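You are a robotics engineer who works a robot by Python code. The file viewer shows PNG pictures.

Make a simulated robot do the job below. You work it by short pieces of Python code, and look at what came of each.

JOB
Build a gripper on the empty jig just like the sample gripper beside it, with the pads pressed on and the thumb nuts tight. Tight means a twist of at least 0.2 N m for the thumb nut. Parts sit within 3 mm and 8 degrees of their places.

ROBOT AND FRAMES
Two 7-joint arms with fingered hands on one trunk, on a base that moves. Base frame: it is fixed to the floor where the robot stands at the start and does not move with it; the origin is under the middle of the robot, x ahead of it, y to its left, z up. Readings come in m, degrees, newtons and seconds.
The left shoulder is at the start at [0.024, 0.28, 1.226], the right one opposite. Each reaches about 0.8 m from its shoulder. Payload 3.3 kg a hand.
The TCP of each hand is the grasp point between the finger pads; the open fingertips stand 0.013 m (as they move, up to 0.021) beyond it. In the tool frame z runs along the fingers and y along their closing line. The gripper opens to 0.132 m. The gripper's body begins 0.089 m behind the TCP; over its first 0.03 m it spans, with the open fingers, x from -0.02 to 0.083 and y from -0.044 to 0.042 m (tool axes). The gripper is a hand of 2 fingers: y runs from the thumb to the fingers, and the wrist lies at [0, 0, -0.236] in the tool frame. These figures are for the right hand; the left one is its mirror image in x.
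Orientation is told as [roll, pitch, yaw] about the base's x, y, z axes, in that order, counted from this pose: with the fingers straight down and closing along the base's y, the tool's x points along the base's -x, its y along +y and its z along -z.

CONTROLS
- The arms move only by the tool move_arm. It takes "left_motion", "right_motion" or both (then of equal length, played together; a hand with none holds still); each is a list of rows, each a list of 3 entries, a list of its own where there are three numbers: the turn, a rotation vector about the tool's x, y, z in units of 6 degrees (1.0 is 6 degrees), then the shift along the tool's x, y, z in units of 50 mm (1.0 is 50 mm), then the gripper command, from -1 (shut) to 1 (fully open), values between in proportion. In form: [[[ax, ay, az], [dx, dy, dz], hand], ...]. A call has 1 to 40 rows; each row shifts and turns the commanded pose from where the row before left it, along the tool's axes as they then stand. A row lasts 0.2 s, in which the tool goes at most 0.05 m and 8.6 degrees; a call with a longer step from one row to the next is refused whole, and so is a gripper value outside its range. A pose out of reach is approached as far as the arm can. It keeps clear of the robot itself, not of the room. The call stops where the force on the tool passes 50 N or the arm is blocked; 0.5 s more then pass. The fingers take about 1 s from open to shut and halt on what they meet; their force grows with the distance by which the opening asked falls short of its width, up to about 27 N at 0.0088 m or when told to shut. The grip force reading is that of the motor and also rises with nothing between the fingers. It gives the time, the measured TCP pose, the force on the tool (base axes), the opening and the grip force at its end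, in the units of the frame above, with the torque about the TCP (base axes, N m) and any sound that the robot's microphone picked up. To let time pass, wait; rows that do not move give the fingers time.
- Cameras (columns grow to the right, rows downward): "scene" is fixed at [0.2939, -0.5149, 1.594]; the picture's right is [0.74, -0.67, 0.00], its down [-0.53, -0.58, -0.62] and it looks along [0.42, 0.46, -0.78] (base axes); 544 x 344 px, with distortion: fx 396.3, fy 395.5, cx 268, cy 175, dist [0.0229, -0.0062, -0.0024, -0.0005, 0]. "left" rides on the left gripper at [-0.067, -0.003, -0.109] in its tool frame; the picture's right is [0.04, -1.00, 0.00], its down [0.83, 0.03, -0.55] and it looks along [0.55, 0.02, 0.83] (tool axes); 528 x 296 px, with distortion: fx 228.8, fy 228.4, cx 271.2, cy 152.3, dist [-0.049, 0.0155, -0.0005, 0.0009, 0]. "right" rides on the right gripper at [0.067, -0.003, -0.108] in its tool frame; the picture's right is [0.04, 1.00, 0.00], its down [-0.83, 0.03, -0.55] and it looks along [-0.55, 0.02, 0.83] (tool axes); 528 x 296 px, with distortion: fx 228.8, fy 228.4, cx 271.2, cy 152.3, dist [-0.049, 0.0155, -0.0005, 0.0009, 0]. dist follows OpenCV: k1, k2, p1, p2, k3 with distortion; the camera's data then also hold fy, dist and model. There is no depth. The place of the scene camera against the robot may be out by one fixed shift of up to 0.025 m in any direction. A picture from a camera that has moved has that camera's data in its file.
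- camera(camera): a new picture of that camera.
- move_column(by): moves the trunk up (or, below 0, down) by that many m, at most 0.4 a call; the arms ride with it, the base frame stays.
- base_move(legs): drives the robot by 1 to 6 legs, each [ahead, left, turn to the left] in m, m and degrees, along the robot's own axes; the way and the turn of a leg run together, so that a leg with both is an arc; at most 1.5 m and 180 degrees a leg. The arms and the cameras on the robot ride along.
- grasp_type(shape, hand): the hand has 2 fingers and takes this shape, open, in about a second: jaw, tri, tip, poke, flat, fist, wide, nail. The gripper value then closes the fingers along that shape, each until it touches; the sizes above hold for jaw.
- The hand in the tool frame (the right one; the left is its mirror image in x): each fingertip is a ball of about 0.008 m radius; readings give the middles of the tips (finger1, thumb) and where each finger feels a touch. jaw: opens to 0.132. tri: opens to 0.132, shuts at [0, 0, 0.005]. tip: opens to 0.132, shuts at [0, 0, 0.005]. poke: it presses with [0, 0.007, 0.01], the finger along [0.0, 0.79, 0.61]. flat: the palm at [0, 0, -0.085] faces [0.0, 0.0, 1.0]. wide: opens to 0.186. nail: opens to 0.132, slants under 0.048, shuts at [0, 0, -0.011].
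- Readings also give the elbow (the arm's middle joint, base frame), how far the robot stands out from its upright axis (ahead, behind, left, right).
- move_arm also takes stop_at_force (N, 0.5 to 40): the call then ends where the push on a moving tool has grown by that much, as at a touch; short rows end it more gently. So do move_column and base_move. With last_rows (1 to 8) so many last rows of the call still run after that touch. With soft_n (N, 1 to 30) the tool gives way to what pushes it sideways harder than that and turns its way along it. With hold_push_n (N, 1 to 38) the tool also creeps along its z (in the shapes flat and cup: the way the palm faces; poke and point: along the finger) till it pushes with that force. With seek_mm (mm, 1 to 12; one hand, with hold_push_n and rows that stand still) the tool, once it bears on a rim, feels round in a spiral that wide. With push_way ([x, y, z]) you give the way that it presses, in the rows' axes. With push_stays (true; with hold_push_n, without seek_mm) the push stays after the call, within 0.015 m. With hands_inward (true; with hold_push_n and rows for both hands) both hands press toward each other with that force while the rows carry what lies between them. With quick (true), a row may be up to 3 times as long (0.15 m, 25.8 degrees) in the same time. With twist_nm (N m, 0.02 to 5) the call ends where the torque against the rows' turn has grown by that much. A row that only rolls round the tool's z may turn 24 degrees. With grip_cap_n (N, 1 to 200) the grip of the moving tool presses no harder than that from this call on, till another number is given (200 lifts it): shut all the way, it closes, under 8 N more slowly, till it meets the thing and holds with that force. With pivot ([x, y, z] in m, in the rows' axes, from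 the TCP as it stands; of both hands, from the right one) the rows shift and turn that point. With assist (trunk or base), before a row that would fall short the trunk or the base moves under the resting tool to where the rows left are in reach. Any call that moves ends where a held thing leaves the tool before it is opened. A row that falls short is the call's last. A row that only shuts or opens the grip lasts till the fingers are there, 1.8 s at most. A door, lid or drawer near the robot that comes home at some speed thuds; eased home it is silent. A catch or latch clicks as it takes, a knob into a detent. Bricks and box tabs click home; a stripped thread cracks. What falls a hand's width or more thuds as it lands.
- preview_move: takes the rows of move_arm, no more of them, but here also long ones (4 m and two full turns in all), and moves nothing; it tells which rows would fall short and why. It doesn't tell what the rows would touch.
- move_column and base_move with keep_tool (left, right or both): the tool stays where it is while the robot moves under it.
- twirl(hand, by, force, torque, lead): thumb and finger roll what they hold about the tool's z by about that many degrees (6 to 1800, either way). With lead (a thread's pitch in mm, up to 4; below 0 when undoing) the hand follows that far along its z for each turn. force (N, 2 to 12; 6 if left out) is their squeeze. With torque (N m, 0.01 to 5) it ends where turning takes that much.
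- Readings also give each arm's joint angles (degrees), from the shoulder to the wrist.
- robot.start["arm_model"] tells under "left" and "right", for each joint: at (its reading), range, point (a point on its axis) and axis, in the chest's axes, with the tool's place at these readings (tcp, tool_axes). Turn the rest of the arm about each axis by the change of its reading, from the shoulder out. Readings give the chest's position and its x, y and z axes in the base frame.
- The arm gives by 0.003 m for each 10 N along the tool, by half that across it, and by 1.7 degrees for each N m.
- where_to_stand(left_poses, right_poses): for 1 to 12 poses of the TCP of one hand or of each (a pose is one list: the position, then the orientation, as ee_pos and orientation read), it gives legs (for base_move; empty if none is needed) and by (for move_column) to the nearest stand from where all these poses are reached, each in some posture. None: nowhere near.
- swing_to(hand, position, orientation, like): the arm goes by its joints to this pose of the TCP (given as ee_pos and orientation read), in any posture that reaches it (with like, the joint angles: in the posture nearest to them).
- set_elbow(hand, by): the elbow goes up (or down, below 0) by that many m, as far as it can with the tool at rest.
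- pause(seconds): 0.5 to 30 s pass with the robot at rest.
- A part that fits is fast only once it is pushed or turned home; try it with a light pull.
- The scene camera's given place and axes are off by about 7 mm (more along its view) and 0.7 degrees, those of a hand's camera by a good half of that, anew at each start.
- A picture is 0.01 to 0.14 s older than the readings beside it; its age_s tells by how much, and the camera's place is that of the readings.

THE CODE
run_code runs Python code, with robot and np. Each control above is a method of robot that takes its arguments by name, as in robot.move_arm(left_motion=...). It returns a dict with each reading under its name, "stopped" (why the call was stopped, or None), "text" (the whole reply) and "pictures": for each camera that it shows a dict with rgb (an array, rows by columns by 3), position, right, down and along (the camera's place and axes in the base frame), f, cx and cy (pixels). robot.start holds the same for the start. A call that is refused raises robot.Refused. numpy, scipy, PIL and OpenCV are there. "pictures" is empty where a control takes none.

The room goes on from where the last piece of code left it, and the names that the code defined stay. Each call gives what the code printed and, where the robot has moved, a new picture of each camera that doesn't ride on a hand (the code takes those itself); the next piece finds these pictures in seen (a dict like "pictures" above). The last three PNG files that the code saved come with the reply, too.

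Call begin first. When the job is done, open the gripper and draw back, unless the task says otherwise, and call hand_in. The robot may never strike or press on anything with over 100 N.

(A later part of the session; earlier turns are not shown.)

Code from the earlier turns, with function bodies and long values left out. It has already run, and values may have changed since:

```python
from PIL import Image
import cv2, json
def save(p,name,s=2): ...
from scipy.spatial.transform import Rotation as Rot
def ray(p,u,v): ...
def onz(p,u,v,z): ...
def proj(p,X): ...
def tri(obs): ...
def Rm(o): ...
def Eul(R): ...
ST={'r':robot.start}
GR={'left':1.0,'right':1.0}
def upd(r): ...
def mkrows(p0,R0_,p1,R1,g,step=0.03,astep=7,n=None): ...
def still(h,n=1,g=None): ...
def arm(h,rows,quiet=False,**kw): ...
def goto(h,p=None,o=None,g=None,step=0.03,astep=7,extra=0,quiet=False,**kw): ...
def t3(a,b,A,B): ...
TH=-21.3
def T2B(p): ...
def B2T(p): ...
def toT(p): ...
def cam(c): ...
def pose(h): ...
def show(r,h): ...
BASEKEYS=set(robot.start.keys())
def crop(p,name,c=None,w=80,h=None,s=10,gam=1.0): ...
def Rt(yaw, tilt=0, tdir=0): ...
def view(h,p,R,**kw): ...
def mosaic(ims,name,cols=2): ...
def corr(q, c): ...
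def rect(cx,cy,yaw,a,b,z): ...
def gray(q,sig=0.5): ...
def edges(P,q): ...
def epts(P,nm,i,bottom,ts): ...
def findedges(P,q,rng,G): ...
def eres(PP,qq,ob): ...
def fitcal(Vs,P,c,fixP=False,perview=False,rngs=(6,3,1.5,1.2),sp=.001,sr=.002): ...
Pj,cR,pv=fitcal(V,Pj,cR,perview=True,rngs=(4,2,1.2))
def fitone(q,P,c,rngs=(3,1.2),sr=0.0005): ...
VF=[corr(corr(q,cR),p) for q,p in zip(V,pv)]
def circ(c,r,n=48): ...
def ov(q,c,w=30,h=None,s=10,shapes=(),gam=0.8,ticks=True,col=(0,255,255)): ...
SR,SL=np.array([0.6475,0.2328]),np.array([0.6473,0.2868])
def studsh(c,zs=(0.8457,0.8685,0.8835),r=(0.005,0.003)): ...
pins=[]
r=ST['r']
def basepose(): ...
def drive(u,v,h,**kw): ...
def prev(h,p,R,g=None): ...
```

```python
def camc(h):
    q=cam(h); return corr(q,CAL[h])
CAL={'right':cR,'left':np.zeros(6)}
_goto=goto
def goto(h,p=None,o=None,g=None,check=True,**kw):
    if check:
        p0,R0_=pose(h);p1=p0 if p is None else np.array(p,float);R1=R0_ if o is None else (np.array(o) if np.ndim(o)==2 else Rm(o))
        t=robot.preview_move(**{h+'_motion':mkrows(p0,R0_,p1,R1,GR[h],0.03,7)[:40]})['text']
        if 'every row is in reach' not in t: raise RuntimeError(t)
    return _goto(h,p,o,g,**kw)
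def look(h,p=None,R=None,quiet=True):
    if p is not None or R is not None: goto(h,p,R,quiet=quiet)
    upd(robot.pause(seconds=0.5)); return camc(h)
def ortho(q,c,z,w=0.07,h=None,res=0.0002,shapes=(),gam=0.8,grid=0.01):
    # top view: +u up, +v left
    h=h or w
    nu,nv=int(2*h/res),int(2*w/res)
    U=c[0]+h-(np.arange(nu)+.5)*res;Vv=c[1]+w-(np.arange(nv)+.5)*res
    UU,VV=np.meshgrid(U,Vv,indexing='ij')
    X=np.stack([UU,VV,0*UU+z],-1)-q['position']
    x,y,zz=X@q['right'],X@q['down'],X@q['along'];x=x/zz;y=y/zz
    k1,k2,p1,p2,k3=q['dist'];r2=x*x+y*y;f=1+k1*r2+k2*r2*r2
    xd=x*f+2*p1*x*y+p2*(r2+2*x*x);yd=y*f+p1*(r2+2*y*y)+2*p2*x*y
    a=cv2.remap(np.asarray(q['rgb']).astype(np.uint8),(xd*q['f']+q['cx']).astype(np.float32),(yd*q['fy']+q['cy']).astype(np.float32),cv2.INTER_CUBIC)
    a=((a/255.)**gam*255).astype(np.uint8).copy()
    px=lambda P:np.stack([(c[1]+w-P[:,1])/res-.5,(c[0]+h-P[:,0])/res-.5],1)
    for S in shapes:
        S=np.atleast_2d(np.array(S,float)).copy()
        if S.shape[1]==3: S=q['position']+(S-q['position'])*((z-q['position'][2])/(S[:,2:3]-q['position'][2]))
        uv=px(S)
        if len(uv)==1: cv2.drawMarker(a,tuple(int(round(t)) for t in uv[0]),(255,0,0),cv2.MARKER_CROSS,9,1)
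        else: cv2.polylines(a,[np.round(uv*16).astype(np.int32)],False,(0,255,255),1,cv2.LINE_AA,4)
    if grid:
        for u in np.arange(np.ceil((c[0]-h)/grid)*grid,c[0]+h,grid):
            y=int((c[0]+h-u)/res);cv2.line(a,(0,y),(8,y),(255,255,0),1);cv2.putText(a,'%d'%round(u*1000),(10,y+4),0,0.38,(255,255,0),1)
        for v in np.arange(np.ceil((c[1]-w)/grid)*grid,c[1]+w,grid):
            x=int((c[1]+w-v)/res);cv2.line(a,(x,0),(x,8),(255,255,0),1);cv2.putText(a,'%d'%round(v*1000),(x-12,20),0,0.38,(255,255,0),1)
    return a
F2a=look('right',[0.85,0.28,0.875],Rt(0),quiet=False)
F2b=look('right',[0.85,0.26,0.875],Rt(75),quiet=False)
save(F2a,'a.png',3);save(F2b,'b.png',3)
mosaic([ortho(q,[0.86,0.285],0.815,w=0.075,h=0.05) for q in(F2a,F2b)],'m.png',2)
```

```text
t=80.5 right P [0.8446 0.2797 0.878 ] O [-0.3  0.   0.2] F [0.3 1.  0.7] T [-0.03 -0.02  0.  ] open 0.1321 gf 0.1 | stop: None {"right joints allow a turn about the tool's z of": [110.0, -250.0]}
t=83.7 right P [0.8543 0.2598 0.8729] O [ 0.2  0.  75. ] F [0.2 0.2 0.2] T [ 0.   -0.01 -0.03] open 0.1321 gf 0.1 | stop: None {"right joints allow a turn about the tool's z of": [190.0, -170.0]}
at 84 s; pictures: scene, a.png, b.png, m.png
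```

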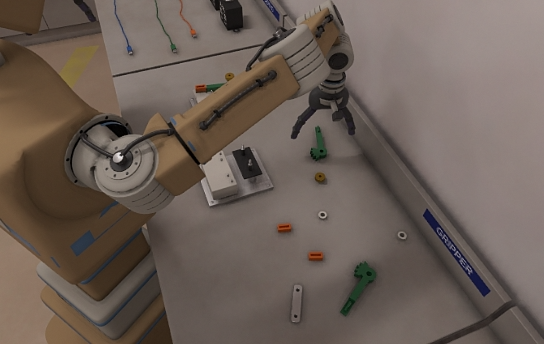

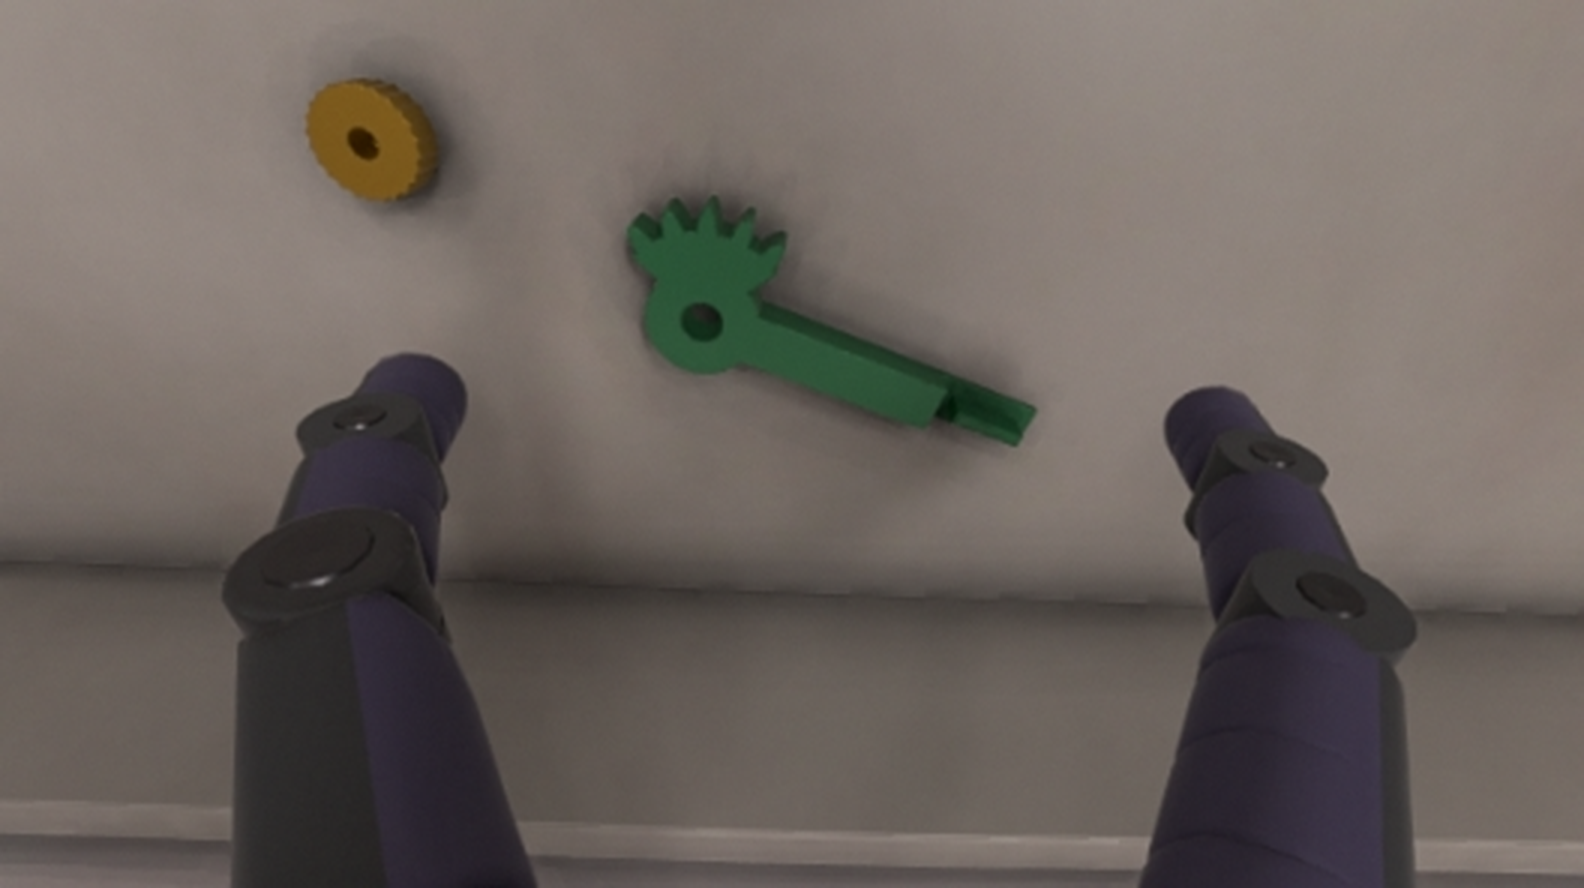

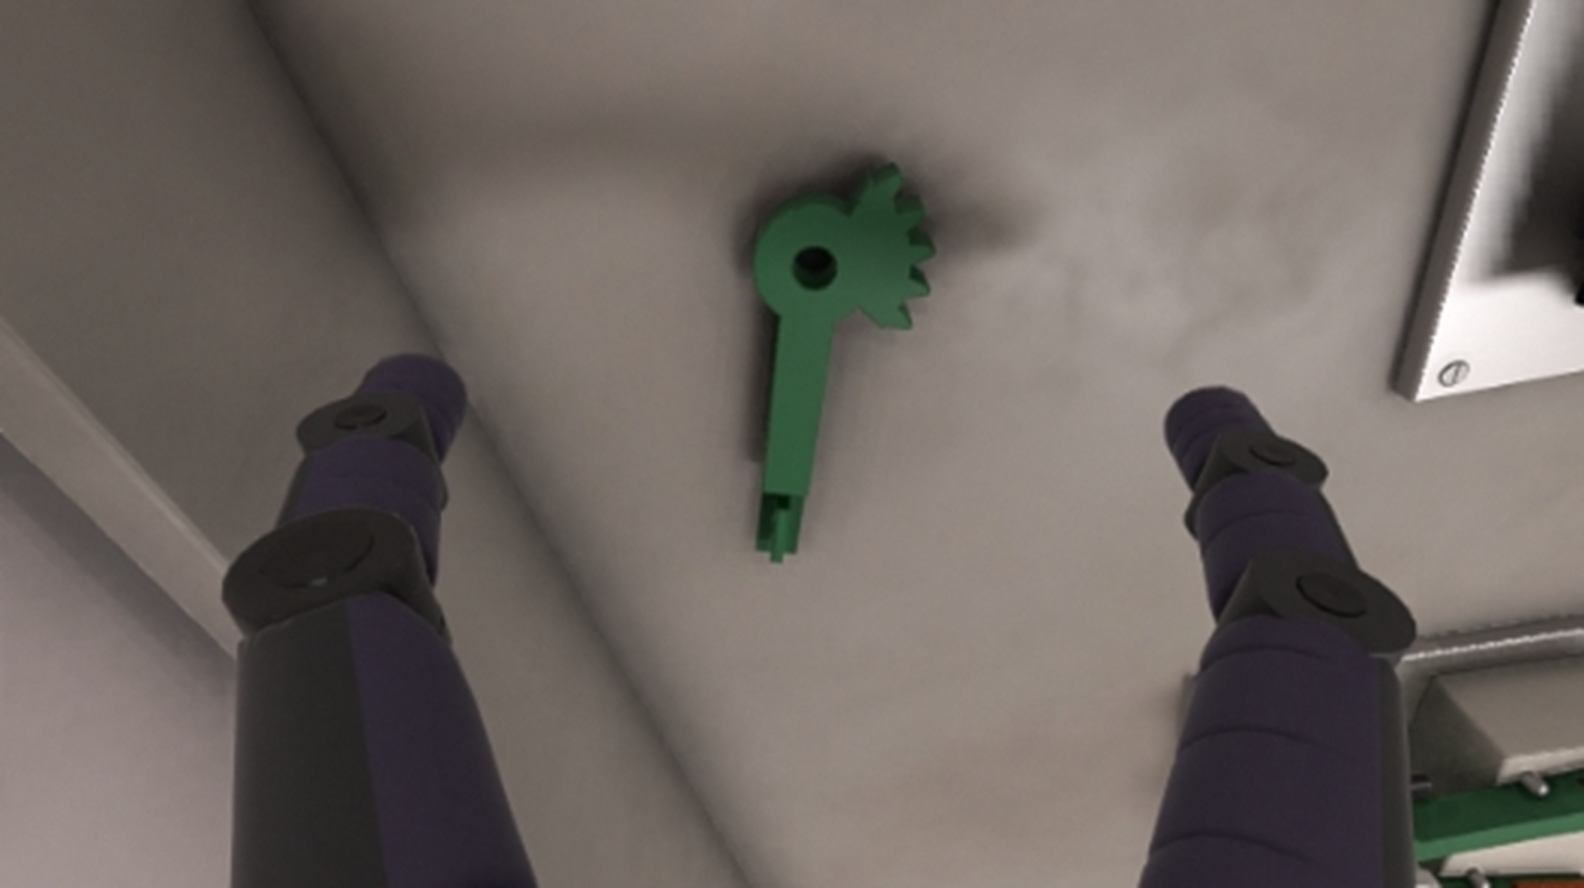

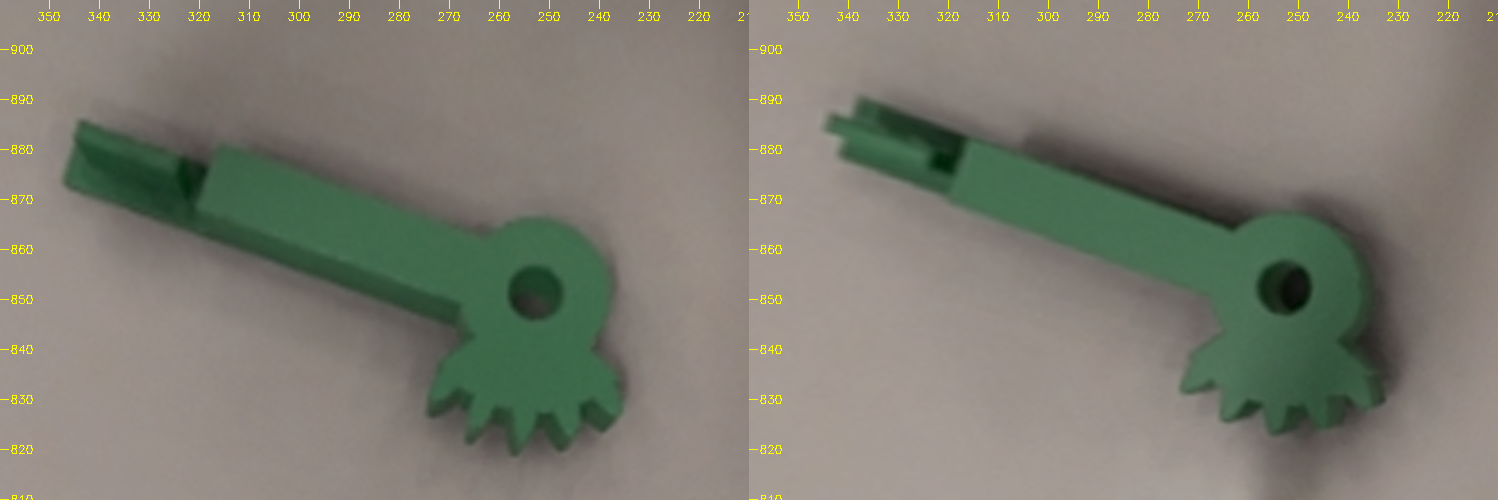

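```python
def gv(w): return float(np.clip(2*w/0.132-1,-1,1))
def dirv(a): return np.array([np.cos(np.radians(a)),np.sin(np.radians(a)),0])
H2=np.array([0.852,0.2527,0]);a2=70.4
G2=H2+dirv(a2)*0.036
goto('right',[G2[0],G2[1],0.85],Rt(a2),g=gv(0.032),extra=4)
q=look('right');print(ST['r']['right_fingertips'])
def tipsh(h,q):
    p,R=q['tp'],q['tR'];out=[]
    for t in ST['r'][h+'_fingertips']:
        c=p+R@np.array(t);a=np.linspace(0,2*np.pi,40);d=c-q['position'];d/=np.linalg.norm(d);e1=np.cross(d,[0,0,1]);e1/=np.linalg.norm(e1);e2=np.cross(d,e1)
        out.append(c+0.008*(np.cos(a)[:,None]*e1+np.sin(a)[:,None]*e2))
    return out
Image.fromarray(ov(q,(264,148),w=264,h=148,s=3,shapes=tipsh('right',q),ticks=False,gam=0.7)).save('a.png')
```

```text
t=86.6 right P [0.8648 0.2877 0.8497] O [-0.  -0.1 70.4] F [-0.7 -0.9  0.4] T [ 0.01 -0.04  0.02] open 0.0315 gf 0.0 | stop: None {'left_mean force': [0.1, -0.18, -0.01], 'right_mean force': [0.17, 0.18, -0.09], "right joints allow a turn about the tool's z of": [190.0, -180.0]}
[[-0.0003, 0.0241, 0.0051], [-0.0004, -0.0236, 0.0047]]
at 87 s; pictures: scene, a.png
```

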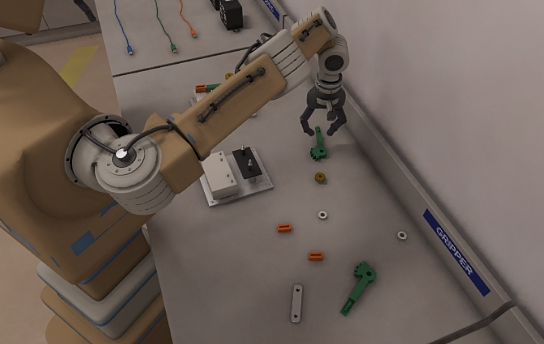

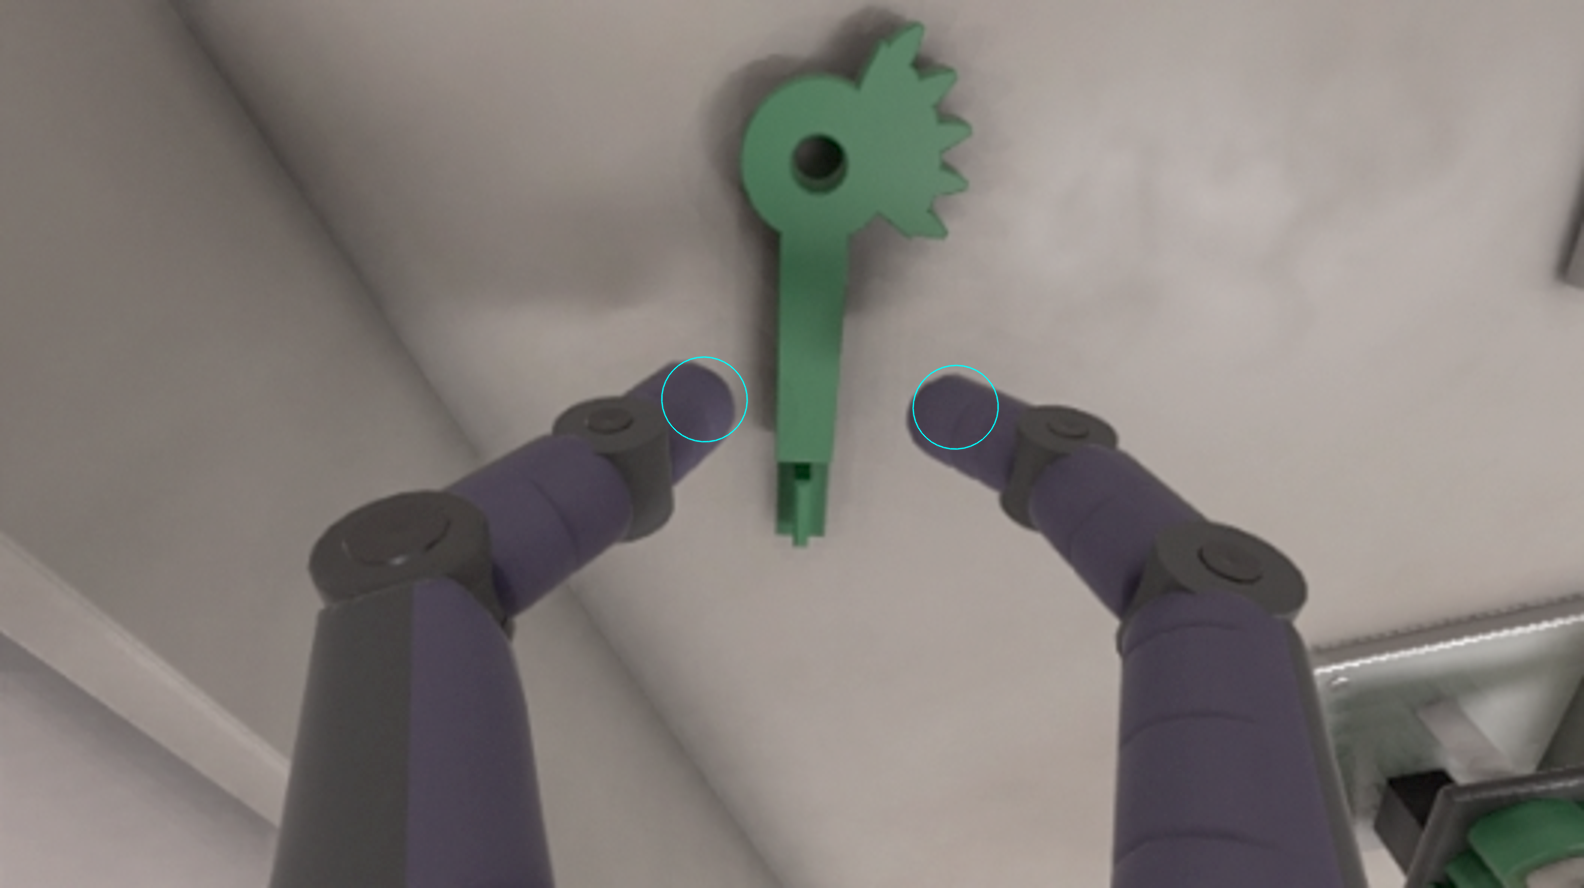

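```python
def orth(C):
    U,_,Wt=np.linalg.svd(C);return U@Wt
rt=np.array([0.0405,0.9992,0.0]);al=np.array([-0.5522,0.0224,0.8334])
CT={'right':orth(np.stack([rt,np.cross(al,rt),al],1))@Rot.from_rotvec(cR[3:]).as_matrix()}
MID={'right':np.array([0.0014,-0.0090,0.128])}
def tcpc(q):
    h=q['name'];C=np.stack([q['right'],q['down'],q['along']],1);R=C@CT[h].T
    return q['position']+C@MID[h]-R@np.array([0,0,0.005]),R
def rel(h,d=(0,0,0),R0_=None,R1=None,g=None,step=0.03,astep=7,extra=0,n=None,**kw):
    if R0_ is None: R0_=pose(h)[1]
    if R1 is None: R1=R0_
    g=GR[h] if g is None else g
    rows=mkrows(np.zeros(3),R0_,np.array(d,float),R1,g,step,astep,n)+still(h,extra,g)
    return arm(h,rows,**kw)
def servo(h,q,p,R=None,**kw):
    p0,R0_=tcpc(q); p=np.array([p0[i] if p[i] is None else p[i] for i in range(3)],float)
    print('servo d(mm)',((p-p0)*1000).round(1))
    return rel(h,p-p0,R0_,R0_ if R is None else R,**kw)
print(tcpc(q)[0],q['tp'],Eul(tcpc(q)[1]))
P3=lambda q,u,v,z,s=3: onz(q,(u+.5)/s-.5,(v+.5)/s-.5,z)
hole=P3(q,820,163,0.815);e1=P3(q,778,461,0.815);e2=P3(q,831,461,0.815);e3=P3(q,780,237,0.815);e4=P3(q,848,237,0.815)
end=(e1+e2)/2;print(hole,end,np.linalg.norm(e1-e2),np.linalg.norm(e3-e4),np.linalg.norm(end-hole))
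a2=np.degrees(np.arctan2(*(end-hole)[1::-1]));print(a2)
G2=hole+dirv(a2)*0.034
servo('right',q,[G2[0],G2[1],0.83],Rt(a2),g=gv(0.026))
q=look('right');print(tcpc(q)[0],q['tp'])
Image.fromarray(ov(q,(264,148),w=264,h=148,s=3,ticks=False,gam=0.7)).save('a.png')
```

```text
[0.8637 0.2878 0.8501] [0.8623 0.2879 0.8473] [ 0.0371 -0.0679 70.4245]
[0.8529 0.2514 0.815 ] [0.8767 0.317  0.815 ] 0.013179126297389938 0.01393866498243799 0.06980758809620784
70.01866397917932
servo d(mm) [  0.8  -4.4 -20.1]
t=87.8 right P [0.8649 0.2846 0.8298] O [ 0.   0.1 69.8] F [ 0.3 -0.2 -0.1] T [-0.02 -0.02  0.01] open 0.0254 gf 0.1 | stop: None {"right joints allow a turn about the tool's z of": [190.0, -180.0]}
[0.8636 0.2857 0.831 ] [0.8648 0.2848 0.8303]
at 88 s; pictures: scene, a.png
```

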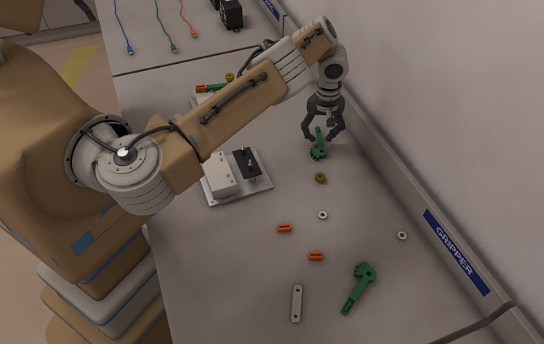

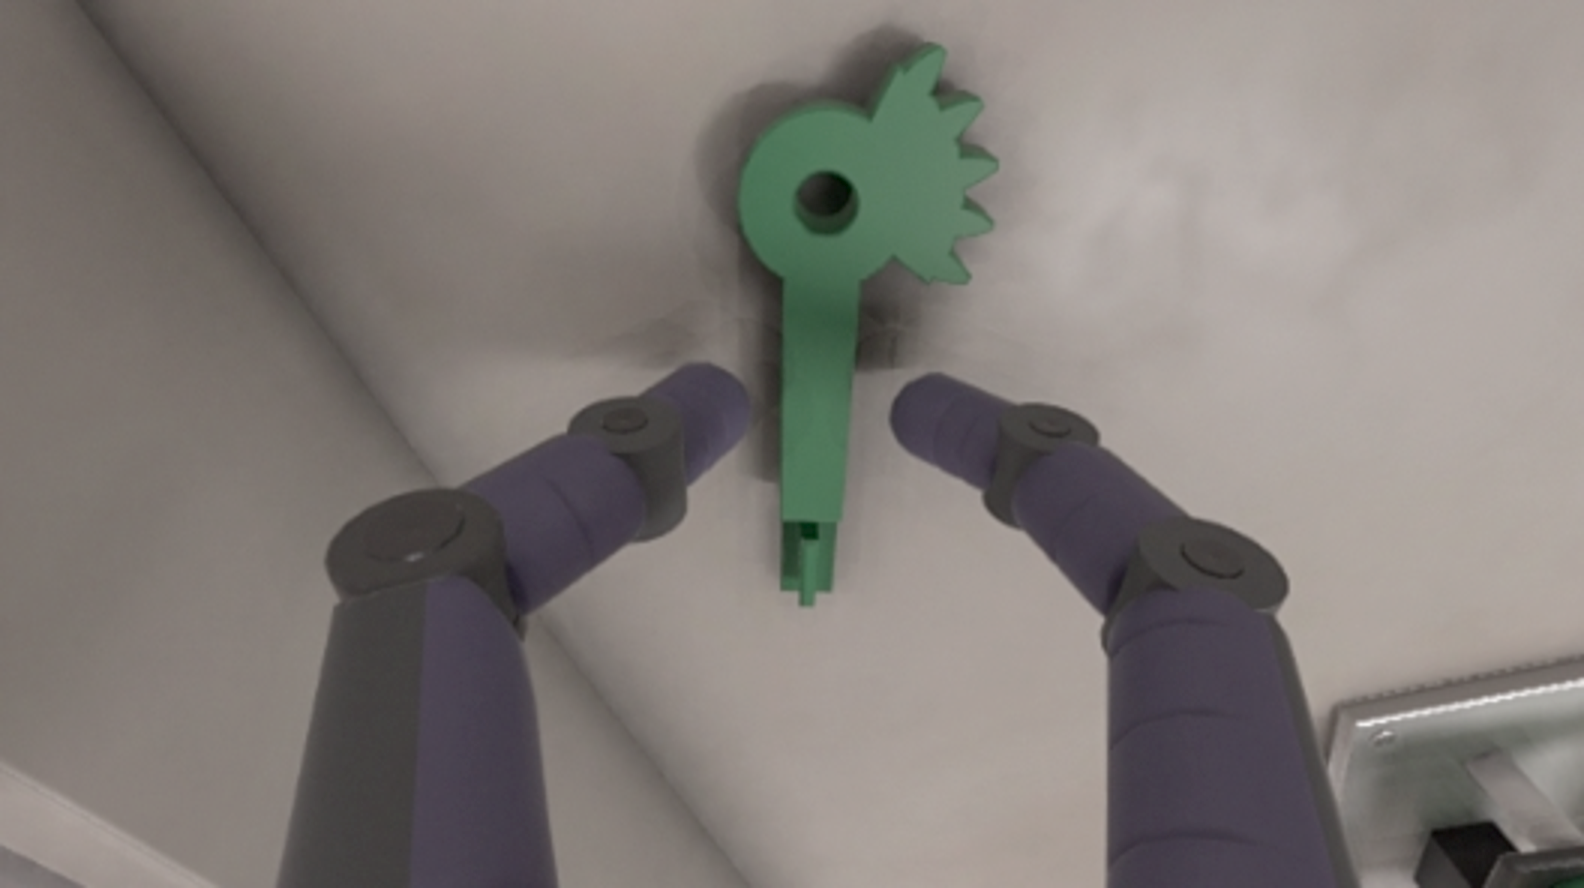

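```python
r=rel('right',[0,0,-0.020],step=0.0015,stop_at_force=3)
r=upd(robot.pause(seconds=0.5));show(r,'right');print(r['text'])
q=camc('right');print(tcpc(q)[0],q['tp'])
Image.fromarray(ov(q,(264,148),w=264,h=148,s=3,ticks=False,gam=0.7)).save('a.png')
```

```text
t=91.6 right P [0.8651 0.281  0.8133] O [ 0.   0.  69.8] F [-0.2  0.   1.9] T [-0.03  0.02  0.  ] open 0.0262 gf 0.1 | stop: stopped in row 14 (right hand): the force on the tool changed by as much as was asked; the commanded pose now lies on the row's line, as far along as the tool got {'right_touch': [[-0.0003, 0.0202, 0.0134], [-0.0001, -0.0238, 0.0141]], "right joints allow a turn about the tool's z of": [190.0, -180.0], 'stopped in row 14 (right hand)': "the force on the tool changed by as much as was asked; the commanded pose now lies on the row's line, as far along as the tool got"}
t=92.1 right P [0.8651 0.281  0.8133] O [ 0.   0.  69.8] F [-0.1 -0.1  1.1] T [-0.01 -0.   -0.05] open 0.0271 gf 0.1 | stop: None {'left_mean force': [-0.06, 0.17, 0.05], 'right_mean force': [-0.2, -0.14, 0.74], 'right_touch': [[-0.0005, 0.0196, 0.0138], [-0.0002, -0.0242, 0.0138]]}
time: 92.1
left_ee_pos: [0.5371, 0.517, 1.0509]
left_orientation: [0.3, 0.3, 74.2]
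left_ft_force: [0.7, 0.2, 0.0]
left_mean force: [-0.06, 0.17, 0.05]
left_wrist_torque: [0.0, 0.04, 0.03]
left_opening: 0.1322
left_finger_force: 0.0
left_shape: jaw
left_fingertips: [[-0.0001, 0.0746, 0.0052], [0.0, -0.0749, 0.005]]
left_joint angles: [156.3, 41.3, -123.8, 121.8, -78.1, 45.0, -48.3]
left_elbow: [0.3453, 0.6272, 1.3478]
right_ee_pos: [0.9081, -0.0524, 0.8133]
right_orientation: [0.0, 0.0, 48.5]
right_ft_force: [-0.1, -0.1, 1.1]
right_mean force: [-0.2, -0.14, 0.74]
right_wrist_torque: [-0.01, 0.0, -0.05]
right_opening: 0.0271
right_finger_force: 0.1
right_shape: jaw
right_fingertips: [[-0.0005, 0.0207, 0.0048], [-0.0002, -0.0215, 0.0041]]
right_touch: [[-0.0005, 0.0196, 0.0138], [-0.0002, -0.0242, 0.0138]]
right_joint angles: [100.2, 14.2, -136.2, 41.1, -63.2, 37.3, -2.1]
right_elbow: [0.6966, -0.0993, 1.1629]
trunk travel left (down, up): [-0.426, 0.335]
robot x, y, heading: [0.3132, 0.1516, 13.6]
stands out: [0.582, 0.285, 0.527, 0.404]
chest position: [0.3243, 0.1546, 1.1445]
chest axes: [[0.9715, 0.2328, -0.0455], [-0.2331, 0.9725, -0.0003], [0.0441, 0.0109, 0.999]]
[0.8648 0.2829 0.8158] [0.8651 0.281  0.8133]
at 92 s; pictures: scene, a.png
```

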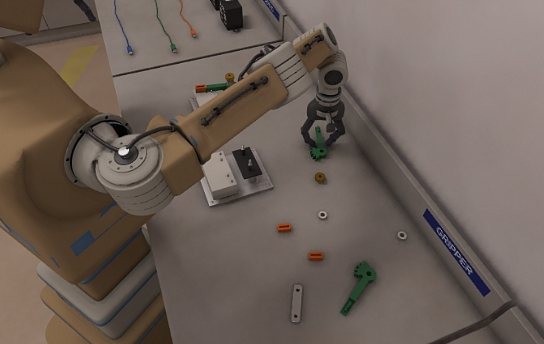

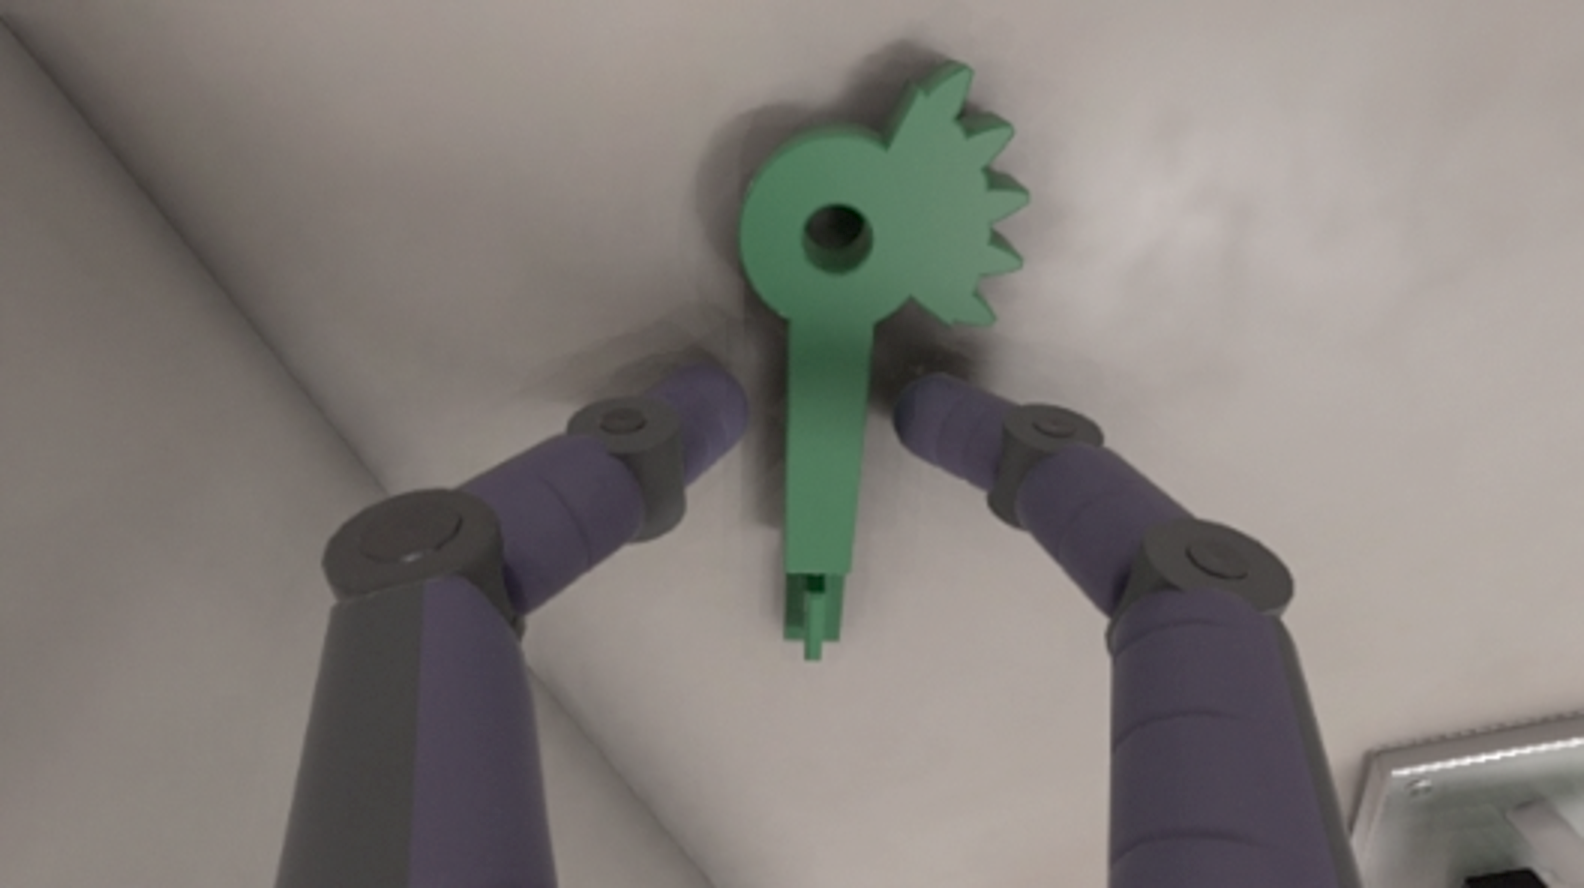

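```python
def trow(h,d=(0,0,0),a=(0,0,0),g=None): return [[x/6 for x in a],[x/0.05 for x in d],float(GR[h] if g is None else g)]
def snap(q,name='a.png',shapes=(),gam=0.7): Image.fromarray(ov(q,(264,148),w=264,h=148,s=3,ticks=False,gam=gam,shapes=shapes)).save(name)
arm('right',[trow('right',(0,0.001,-0.0004))]+still('right',1))
arm('right',still('right',1,gv(0.018))+still('right',2,gv(0.014)),grip_cap_n=15)
r=arm('right',still('right',3,-1),grip_cap_n=15)
qg=look('right');snap(qg,'a.png')
r=rel('right',[0,0,0.03],step=0.005)
q=look('right');snap(q,'b.png');print(ST['r']['right_fingertips'])
```

```text
t=92.6 right P [0.8645 0.2812 0.8135] O [ 0.   0.  69.8] F [ 0.8 -1.5  1.8] T [0.03 0.   0.02] open 0.0262 gf 0.1 | stop: None {'right_touch': [[0.0003, 0.0191, 0.0138], None], "right joints allow a turn about the tool's z of": [190.0, -180.0]}
t=94.1 right P [0.8647 0.2806 0.8143] O [ 0.   0.  69.8] F [ 0.8 -0.6  1. ] T [-0.02  0.02 -0.01] open 0.0152 gf 5.0 | stop: None {'left_mean force': [-0.17, 0.08, 0.01], 'right_mean force': [-0.06, 0.06, 0.37], 'right_touch': [[-0.001, 0.0057, 0.0042], [0.0, -0.0075, 0.0048]], "right joints allow a turn about the tool's z of": [190.0, -180.0]}
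t=94.9 right P [0.8646 0.2805 0.8142] O [ 0.   0.  69.8] F [1.  0.9 0.8] T [-0.    0.01 -0.02] open 0.0143 gf 15.0 | stop: None {'left_mean force': [0.08, 0.01, -0.05], 'right_mean force': [0.05, 0.0, 0.12], 'right_touch': [[0.0003, 0.0059, 0.0042], [0.0005, -0.0082, 0.0047]], "right joints allow a turn about the tool's z of": [190.0, -180.0]}
t=97.0 right P [0.864  0.2813 0.8447] O [ 0.   0.1 69.8] F [-0.5 -0.5 -1.1] T [-0.01  0.01 -0.03] open 0.0143 gf 14.9 | stop: None {'right_touch': [[0.0003, 0.0062, 0.0042], [0.0004, -0.008, 0.0039]], "right joints allow a turn about the tool's z of": [200.0, -180.0]}
[[0.0001, 0.0116, 0.0045], [-0.0002, -0.0134, 0.0043]]
at 98 s; pictures: scene, a.png, b.png
```

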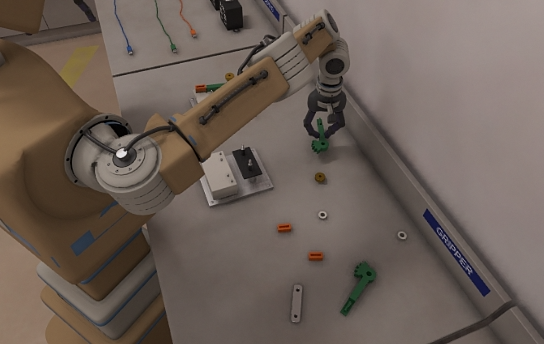

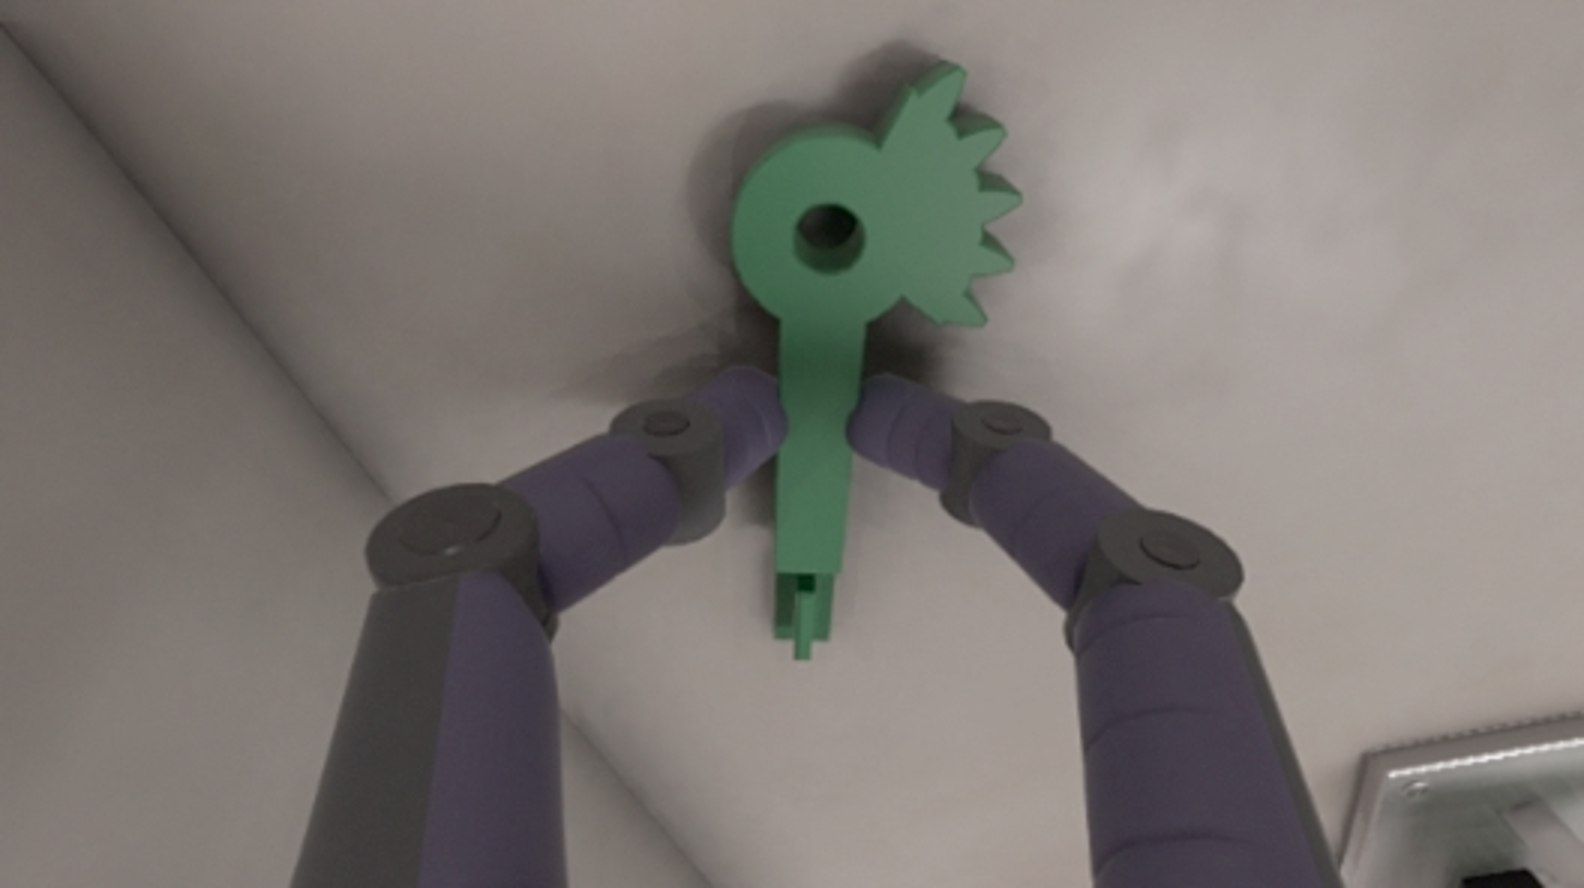

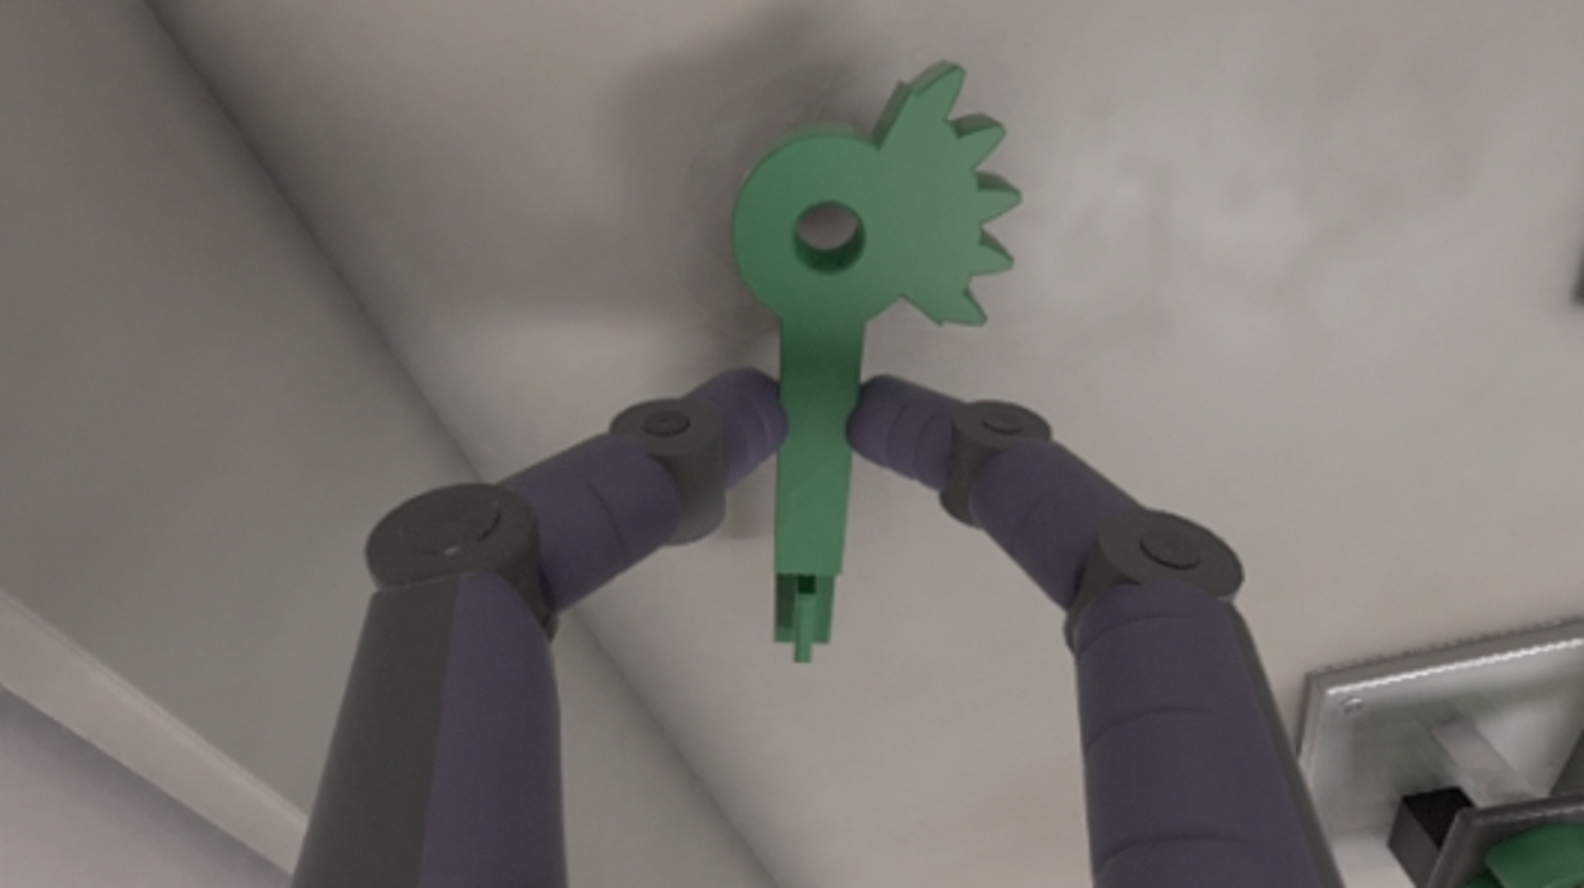

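```python
def toolpic(q):
    h=q['name'];o=dict(q);C=CT[h]
    o['right'],o['down'],o['along']=C.T;o['position']=np.array([0,0,0.005])-C@MID[h];return o
qt=toolpic(q);print(qt['position'])
b=P3(qt,828,249,0.0135);print('hole far bottom',b)
for z in(0,0.0015,0.003): print(z,P3(qt,829,271,z),P3(qt,829,202,z),P3(qt,794,237,z),P3(qt,865,237,z),'end',P3(qt,777,574,z),P3(qt,841,574,z))
print('tipbase',P3(qt,775,641,0.0105),P3(qt,830,641,0.0105))
goto('right',[0.865,0.281,0.93],None,quiet=True)
print(prev('right',[0.614,0.2927,0.93],Rt(170)))
```

```text
[ 0.0631 -0.0043 -0.1067]
hole far bottom [ 0.0276 -0.0003  0.0135]
0 [ 0.0281 -0.0004  0.    ] [ 0.0387 -0.0009  0.    ] [ 0.0332 -0.006   0.    ] [0.0337 0.0049 0.    ] end [-0.0372 -0.0077  0.    ] [-0.0366  0.0057  0.    ]
0.0015 [ 0.0276 -0.0003  0.0015] [ 0.0383 -0.0009  0.0015] [ 0.0328 -0.0061  0.0015] [0.0333 0.005  0.0015] end [-0.0386 -0.0078  0.0015] [-0.038   0.0059  0.0015]
0.003 [ 0.0271 -0.0002  0.003 ] [ 0.038  -0.0008  0.003 ] [ 0.0324 -0.0061  0.003 ] [0.0329 0.0052 0.003 ] end [-0.04   -0.0078  0.003 ] [-0.0394  0.006   0.003 ]
tipbase [-0.0699 -0.0083  0.0105] [-0.0693  0.0055  0.0105]
every row is in reach
right fingertips at the last pose, as now bent (base frame): [[0.671, 0.039, 0.924], [0.684, 0.06, 0.924]]
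at 99 s; pictures: scene
```

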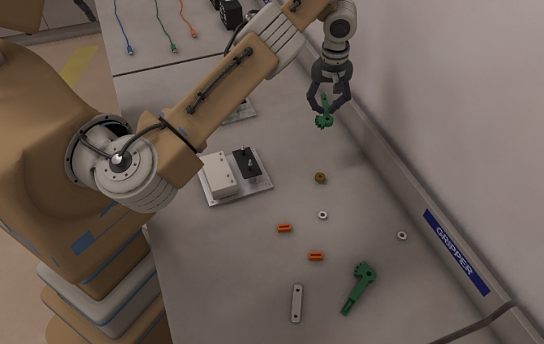

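```python
HT=np.array([0.0330,-0.0006,0.0135])  # hole bottom centre in tool
goto('right',[0.6148,0.2925,0.93],Rt(170))
print(prev('right',[0.6148,0.2925,0.855],Rt(170)))
print(ST['r']['right_joint angles'],ST['r']['right_elbow'])
q=look('right',[0.6148,0.2925,0.908],Rt(170))
def jigsh(): return [np.r_[rect(*Pj[0:6]),rect(*Pj[0:6])[:1]],np.r_[rect(*Pj[7:13]),rect(*Pj[7:13])[:1]]]+studsh(SR)+studsh(SL)+[circ([*p[:2],0.852],0.0025) for p in pins]
snap(q,shapes=jigsh())
```

```text
t=99.9 right P [0.8293 0.2809 0.9279] O [-0.4  0.4 85.1] F [ 0.9  0.2 -0.2] T [ 0.01 -0.02  0.02] open 0.0001 gf 3.2 | stop: stopped in row 4 (right hand): the held thing left the tool; the commanded pose is now the measured one {"right joints allow a turn about the tool's z of": [190.0, -170.0], 'heard': 'thud', 'stopped in row 4 (right hand)': 'the held thing left the tool; the commanded pose is now the measured one'}
every row is in reach
right fingertips at the last pose, as now bent (base frame): [[0.676, 0.045, 0.85], [0.684, 0.058, 0.851]]
[118.6, 19.6, -130.6, 62.0, -74.1, 35.5, -11.8] [0.6747, -0.1331, 1.2529]
at 104 s; pictures: scene, a.png
```

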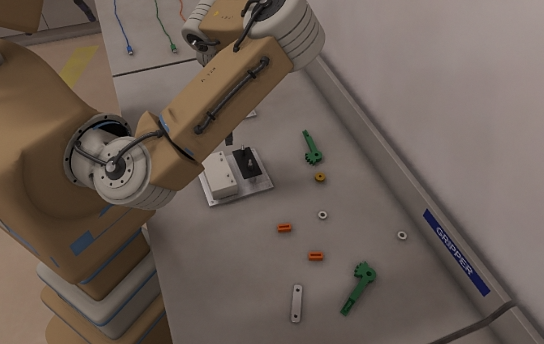

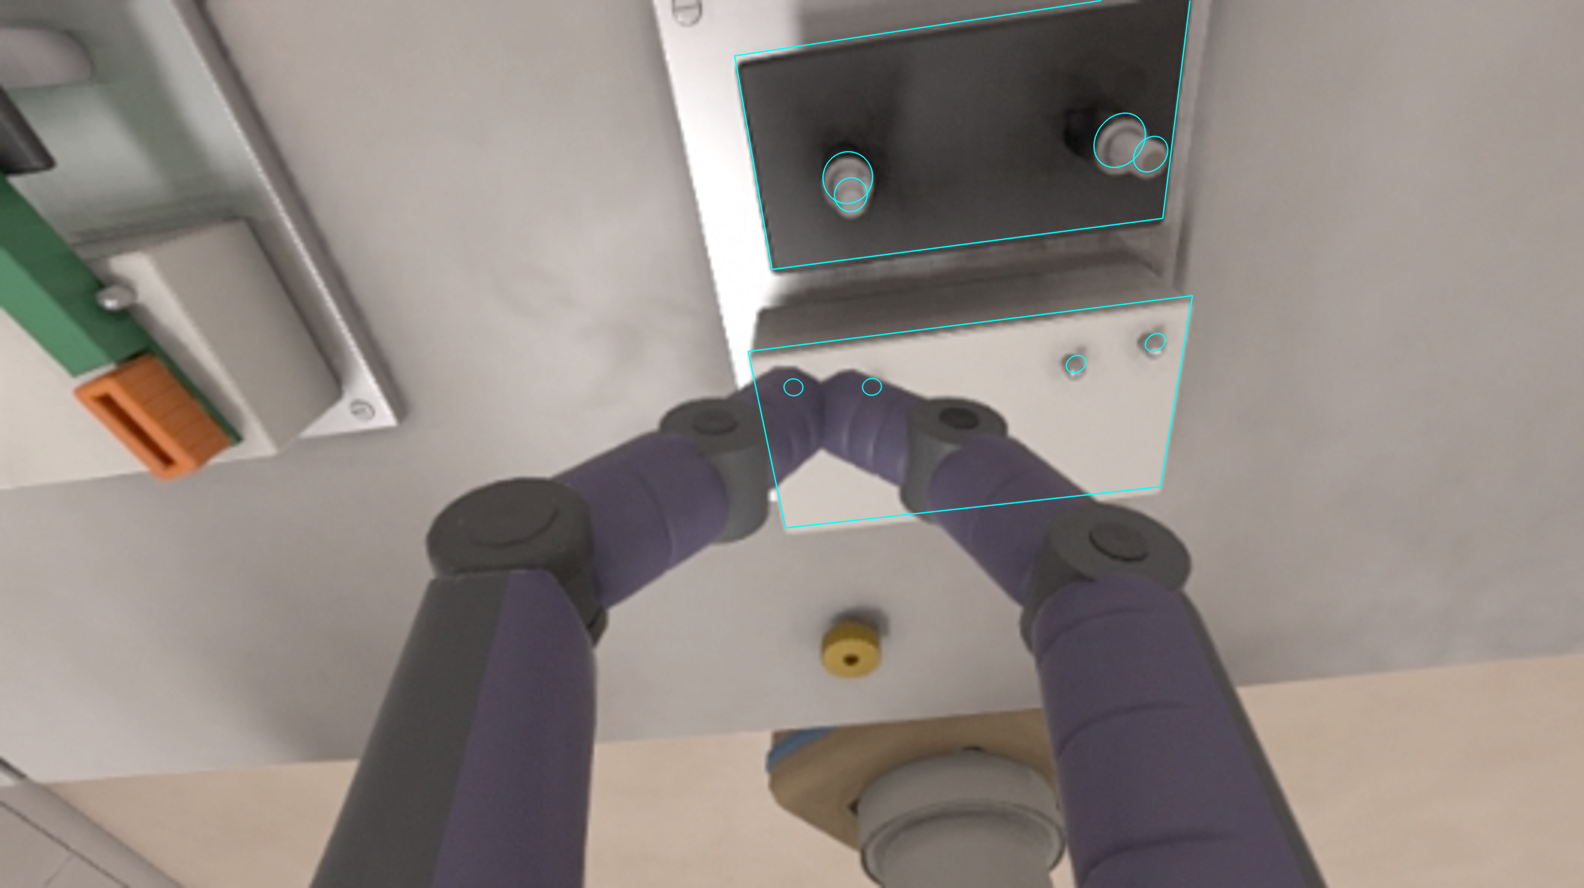

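```python
_goto2=goto
def goto(h,p=None,o=None,g=None,**kw):
    r=_goto2(h,p,o,g,**kw)
    if r['stopped'] and 'stop_at_force' not in kw: show(r,h); raise RuntimeError(r['stopped'])
    return r
goto('right',[0.63,0.29,0.94],None,quiet=True)
goto('right',[0.83,0.27,0.94],Rt(70),g=gv(0.03),quiet=True)
q=look('right',[0.84,0.27,0.87],Rt(70)); snap(q,'a.png')
ims=[]
for sh in('tip','nail'):
    r=upd(robot.grasp_type(shape=sh,hand='right'));GR['right']=1
    for w in(0.03,0.014):
        r=arm('right',still('right',3,gv(w)));print(sh,w,r['right_fingertips'])
        ims.append(ov(camc('right'),(272,150),w=130,h=75,s=3,ticks=False,gam=0.7))
mosaic(ims,'m.png',2)
```

```text
t=113.7 right P [0.8387 0.2699 0.8688] O [ 0.2  0.1 70.2] F [ 0.9 -0.3 -0.5] T [-0.01 -0.01 -0.03] open 0.0303 gf 0.2 | stop: None {'left_mean force': [0.15, 0.07, -0.02], 'right_mean force': [0.0, -0.02, 0.1], "right joints allow a turn about the tool's z of": [180.0, -180.0]}
tip 0.03 [[0.0004, 0.0233, 0.0049], [-0.0002, -0.0234, 0.0049]]
t=115.2 right P [0.8387 0.2699 0.8688] O [ 0.2  0.1 70.2] F [-0.1  0.7 -0.6] T [-0.    0.01 -0.03] open 0.0141 gf 0.1 | stop: None {'left_mean force': [-0.05, 0.05, -0.03], 'right_mean force': [0.03, -0.04, 0.1], "right joints allow a turn about the tool's z of": [180.0, -180.0]}
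tip 0.014 [[0.0001, 0.015, 0.0048], [-0.0005, -0.0157, 0.0048]]
t=118.7 right P [0.8387 0.2699 0.8688] O [ 0.2  0.1 70.2] F [-0.7 -1.3 -0.7] T [-0.03  0.01  0.02] open 0.0316 gf 0.0 | stop: None {'left_mean force': [-0.16, 0.03, -0.09], 'right_mean force': [-0.01, 0.07, 0.11], "right joints allow a turn about the tool's z of": [180.0, -180.0]}
nail 0.03 [[0.0001, 0.0224, -0.0113], [0.0, -0.0231, -0.0115]]
t=120.3 right P [0.8387 0.2699 0.8688] O [ 0.2  0.1 70.2] F [0.2 0.2 0.8] T [ 0.02 -0.    0.  ] open 0.0139 gf 0.1 | stop: None {'left_mean force': [0.08, -0.02, -0.13], 'right_mean force': [0.09, -0.25, -0.16], "right joints allow a turn about the tool's z of": [180.0, -180.0]}
nail 0.014 [[-0.0005, 0.0138, -0.011], [-0.0005, -0.0164, -0.0116]]
at 120 s; pictures: scene, a.png, m.png
```

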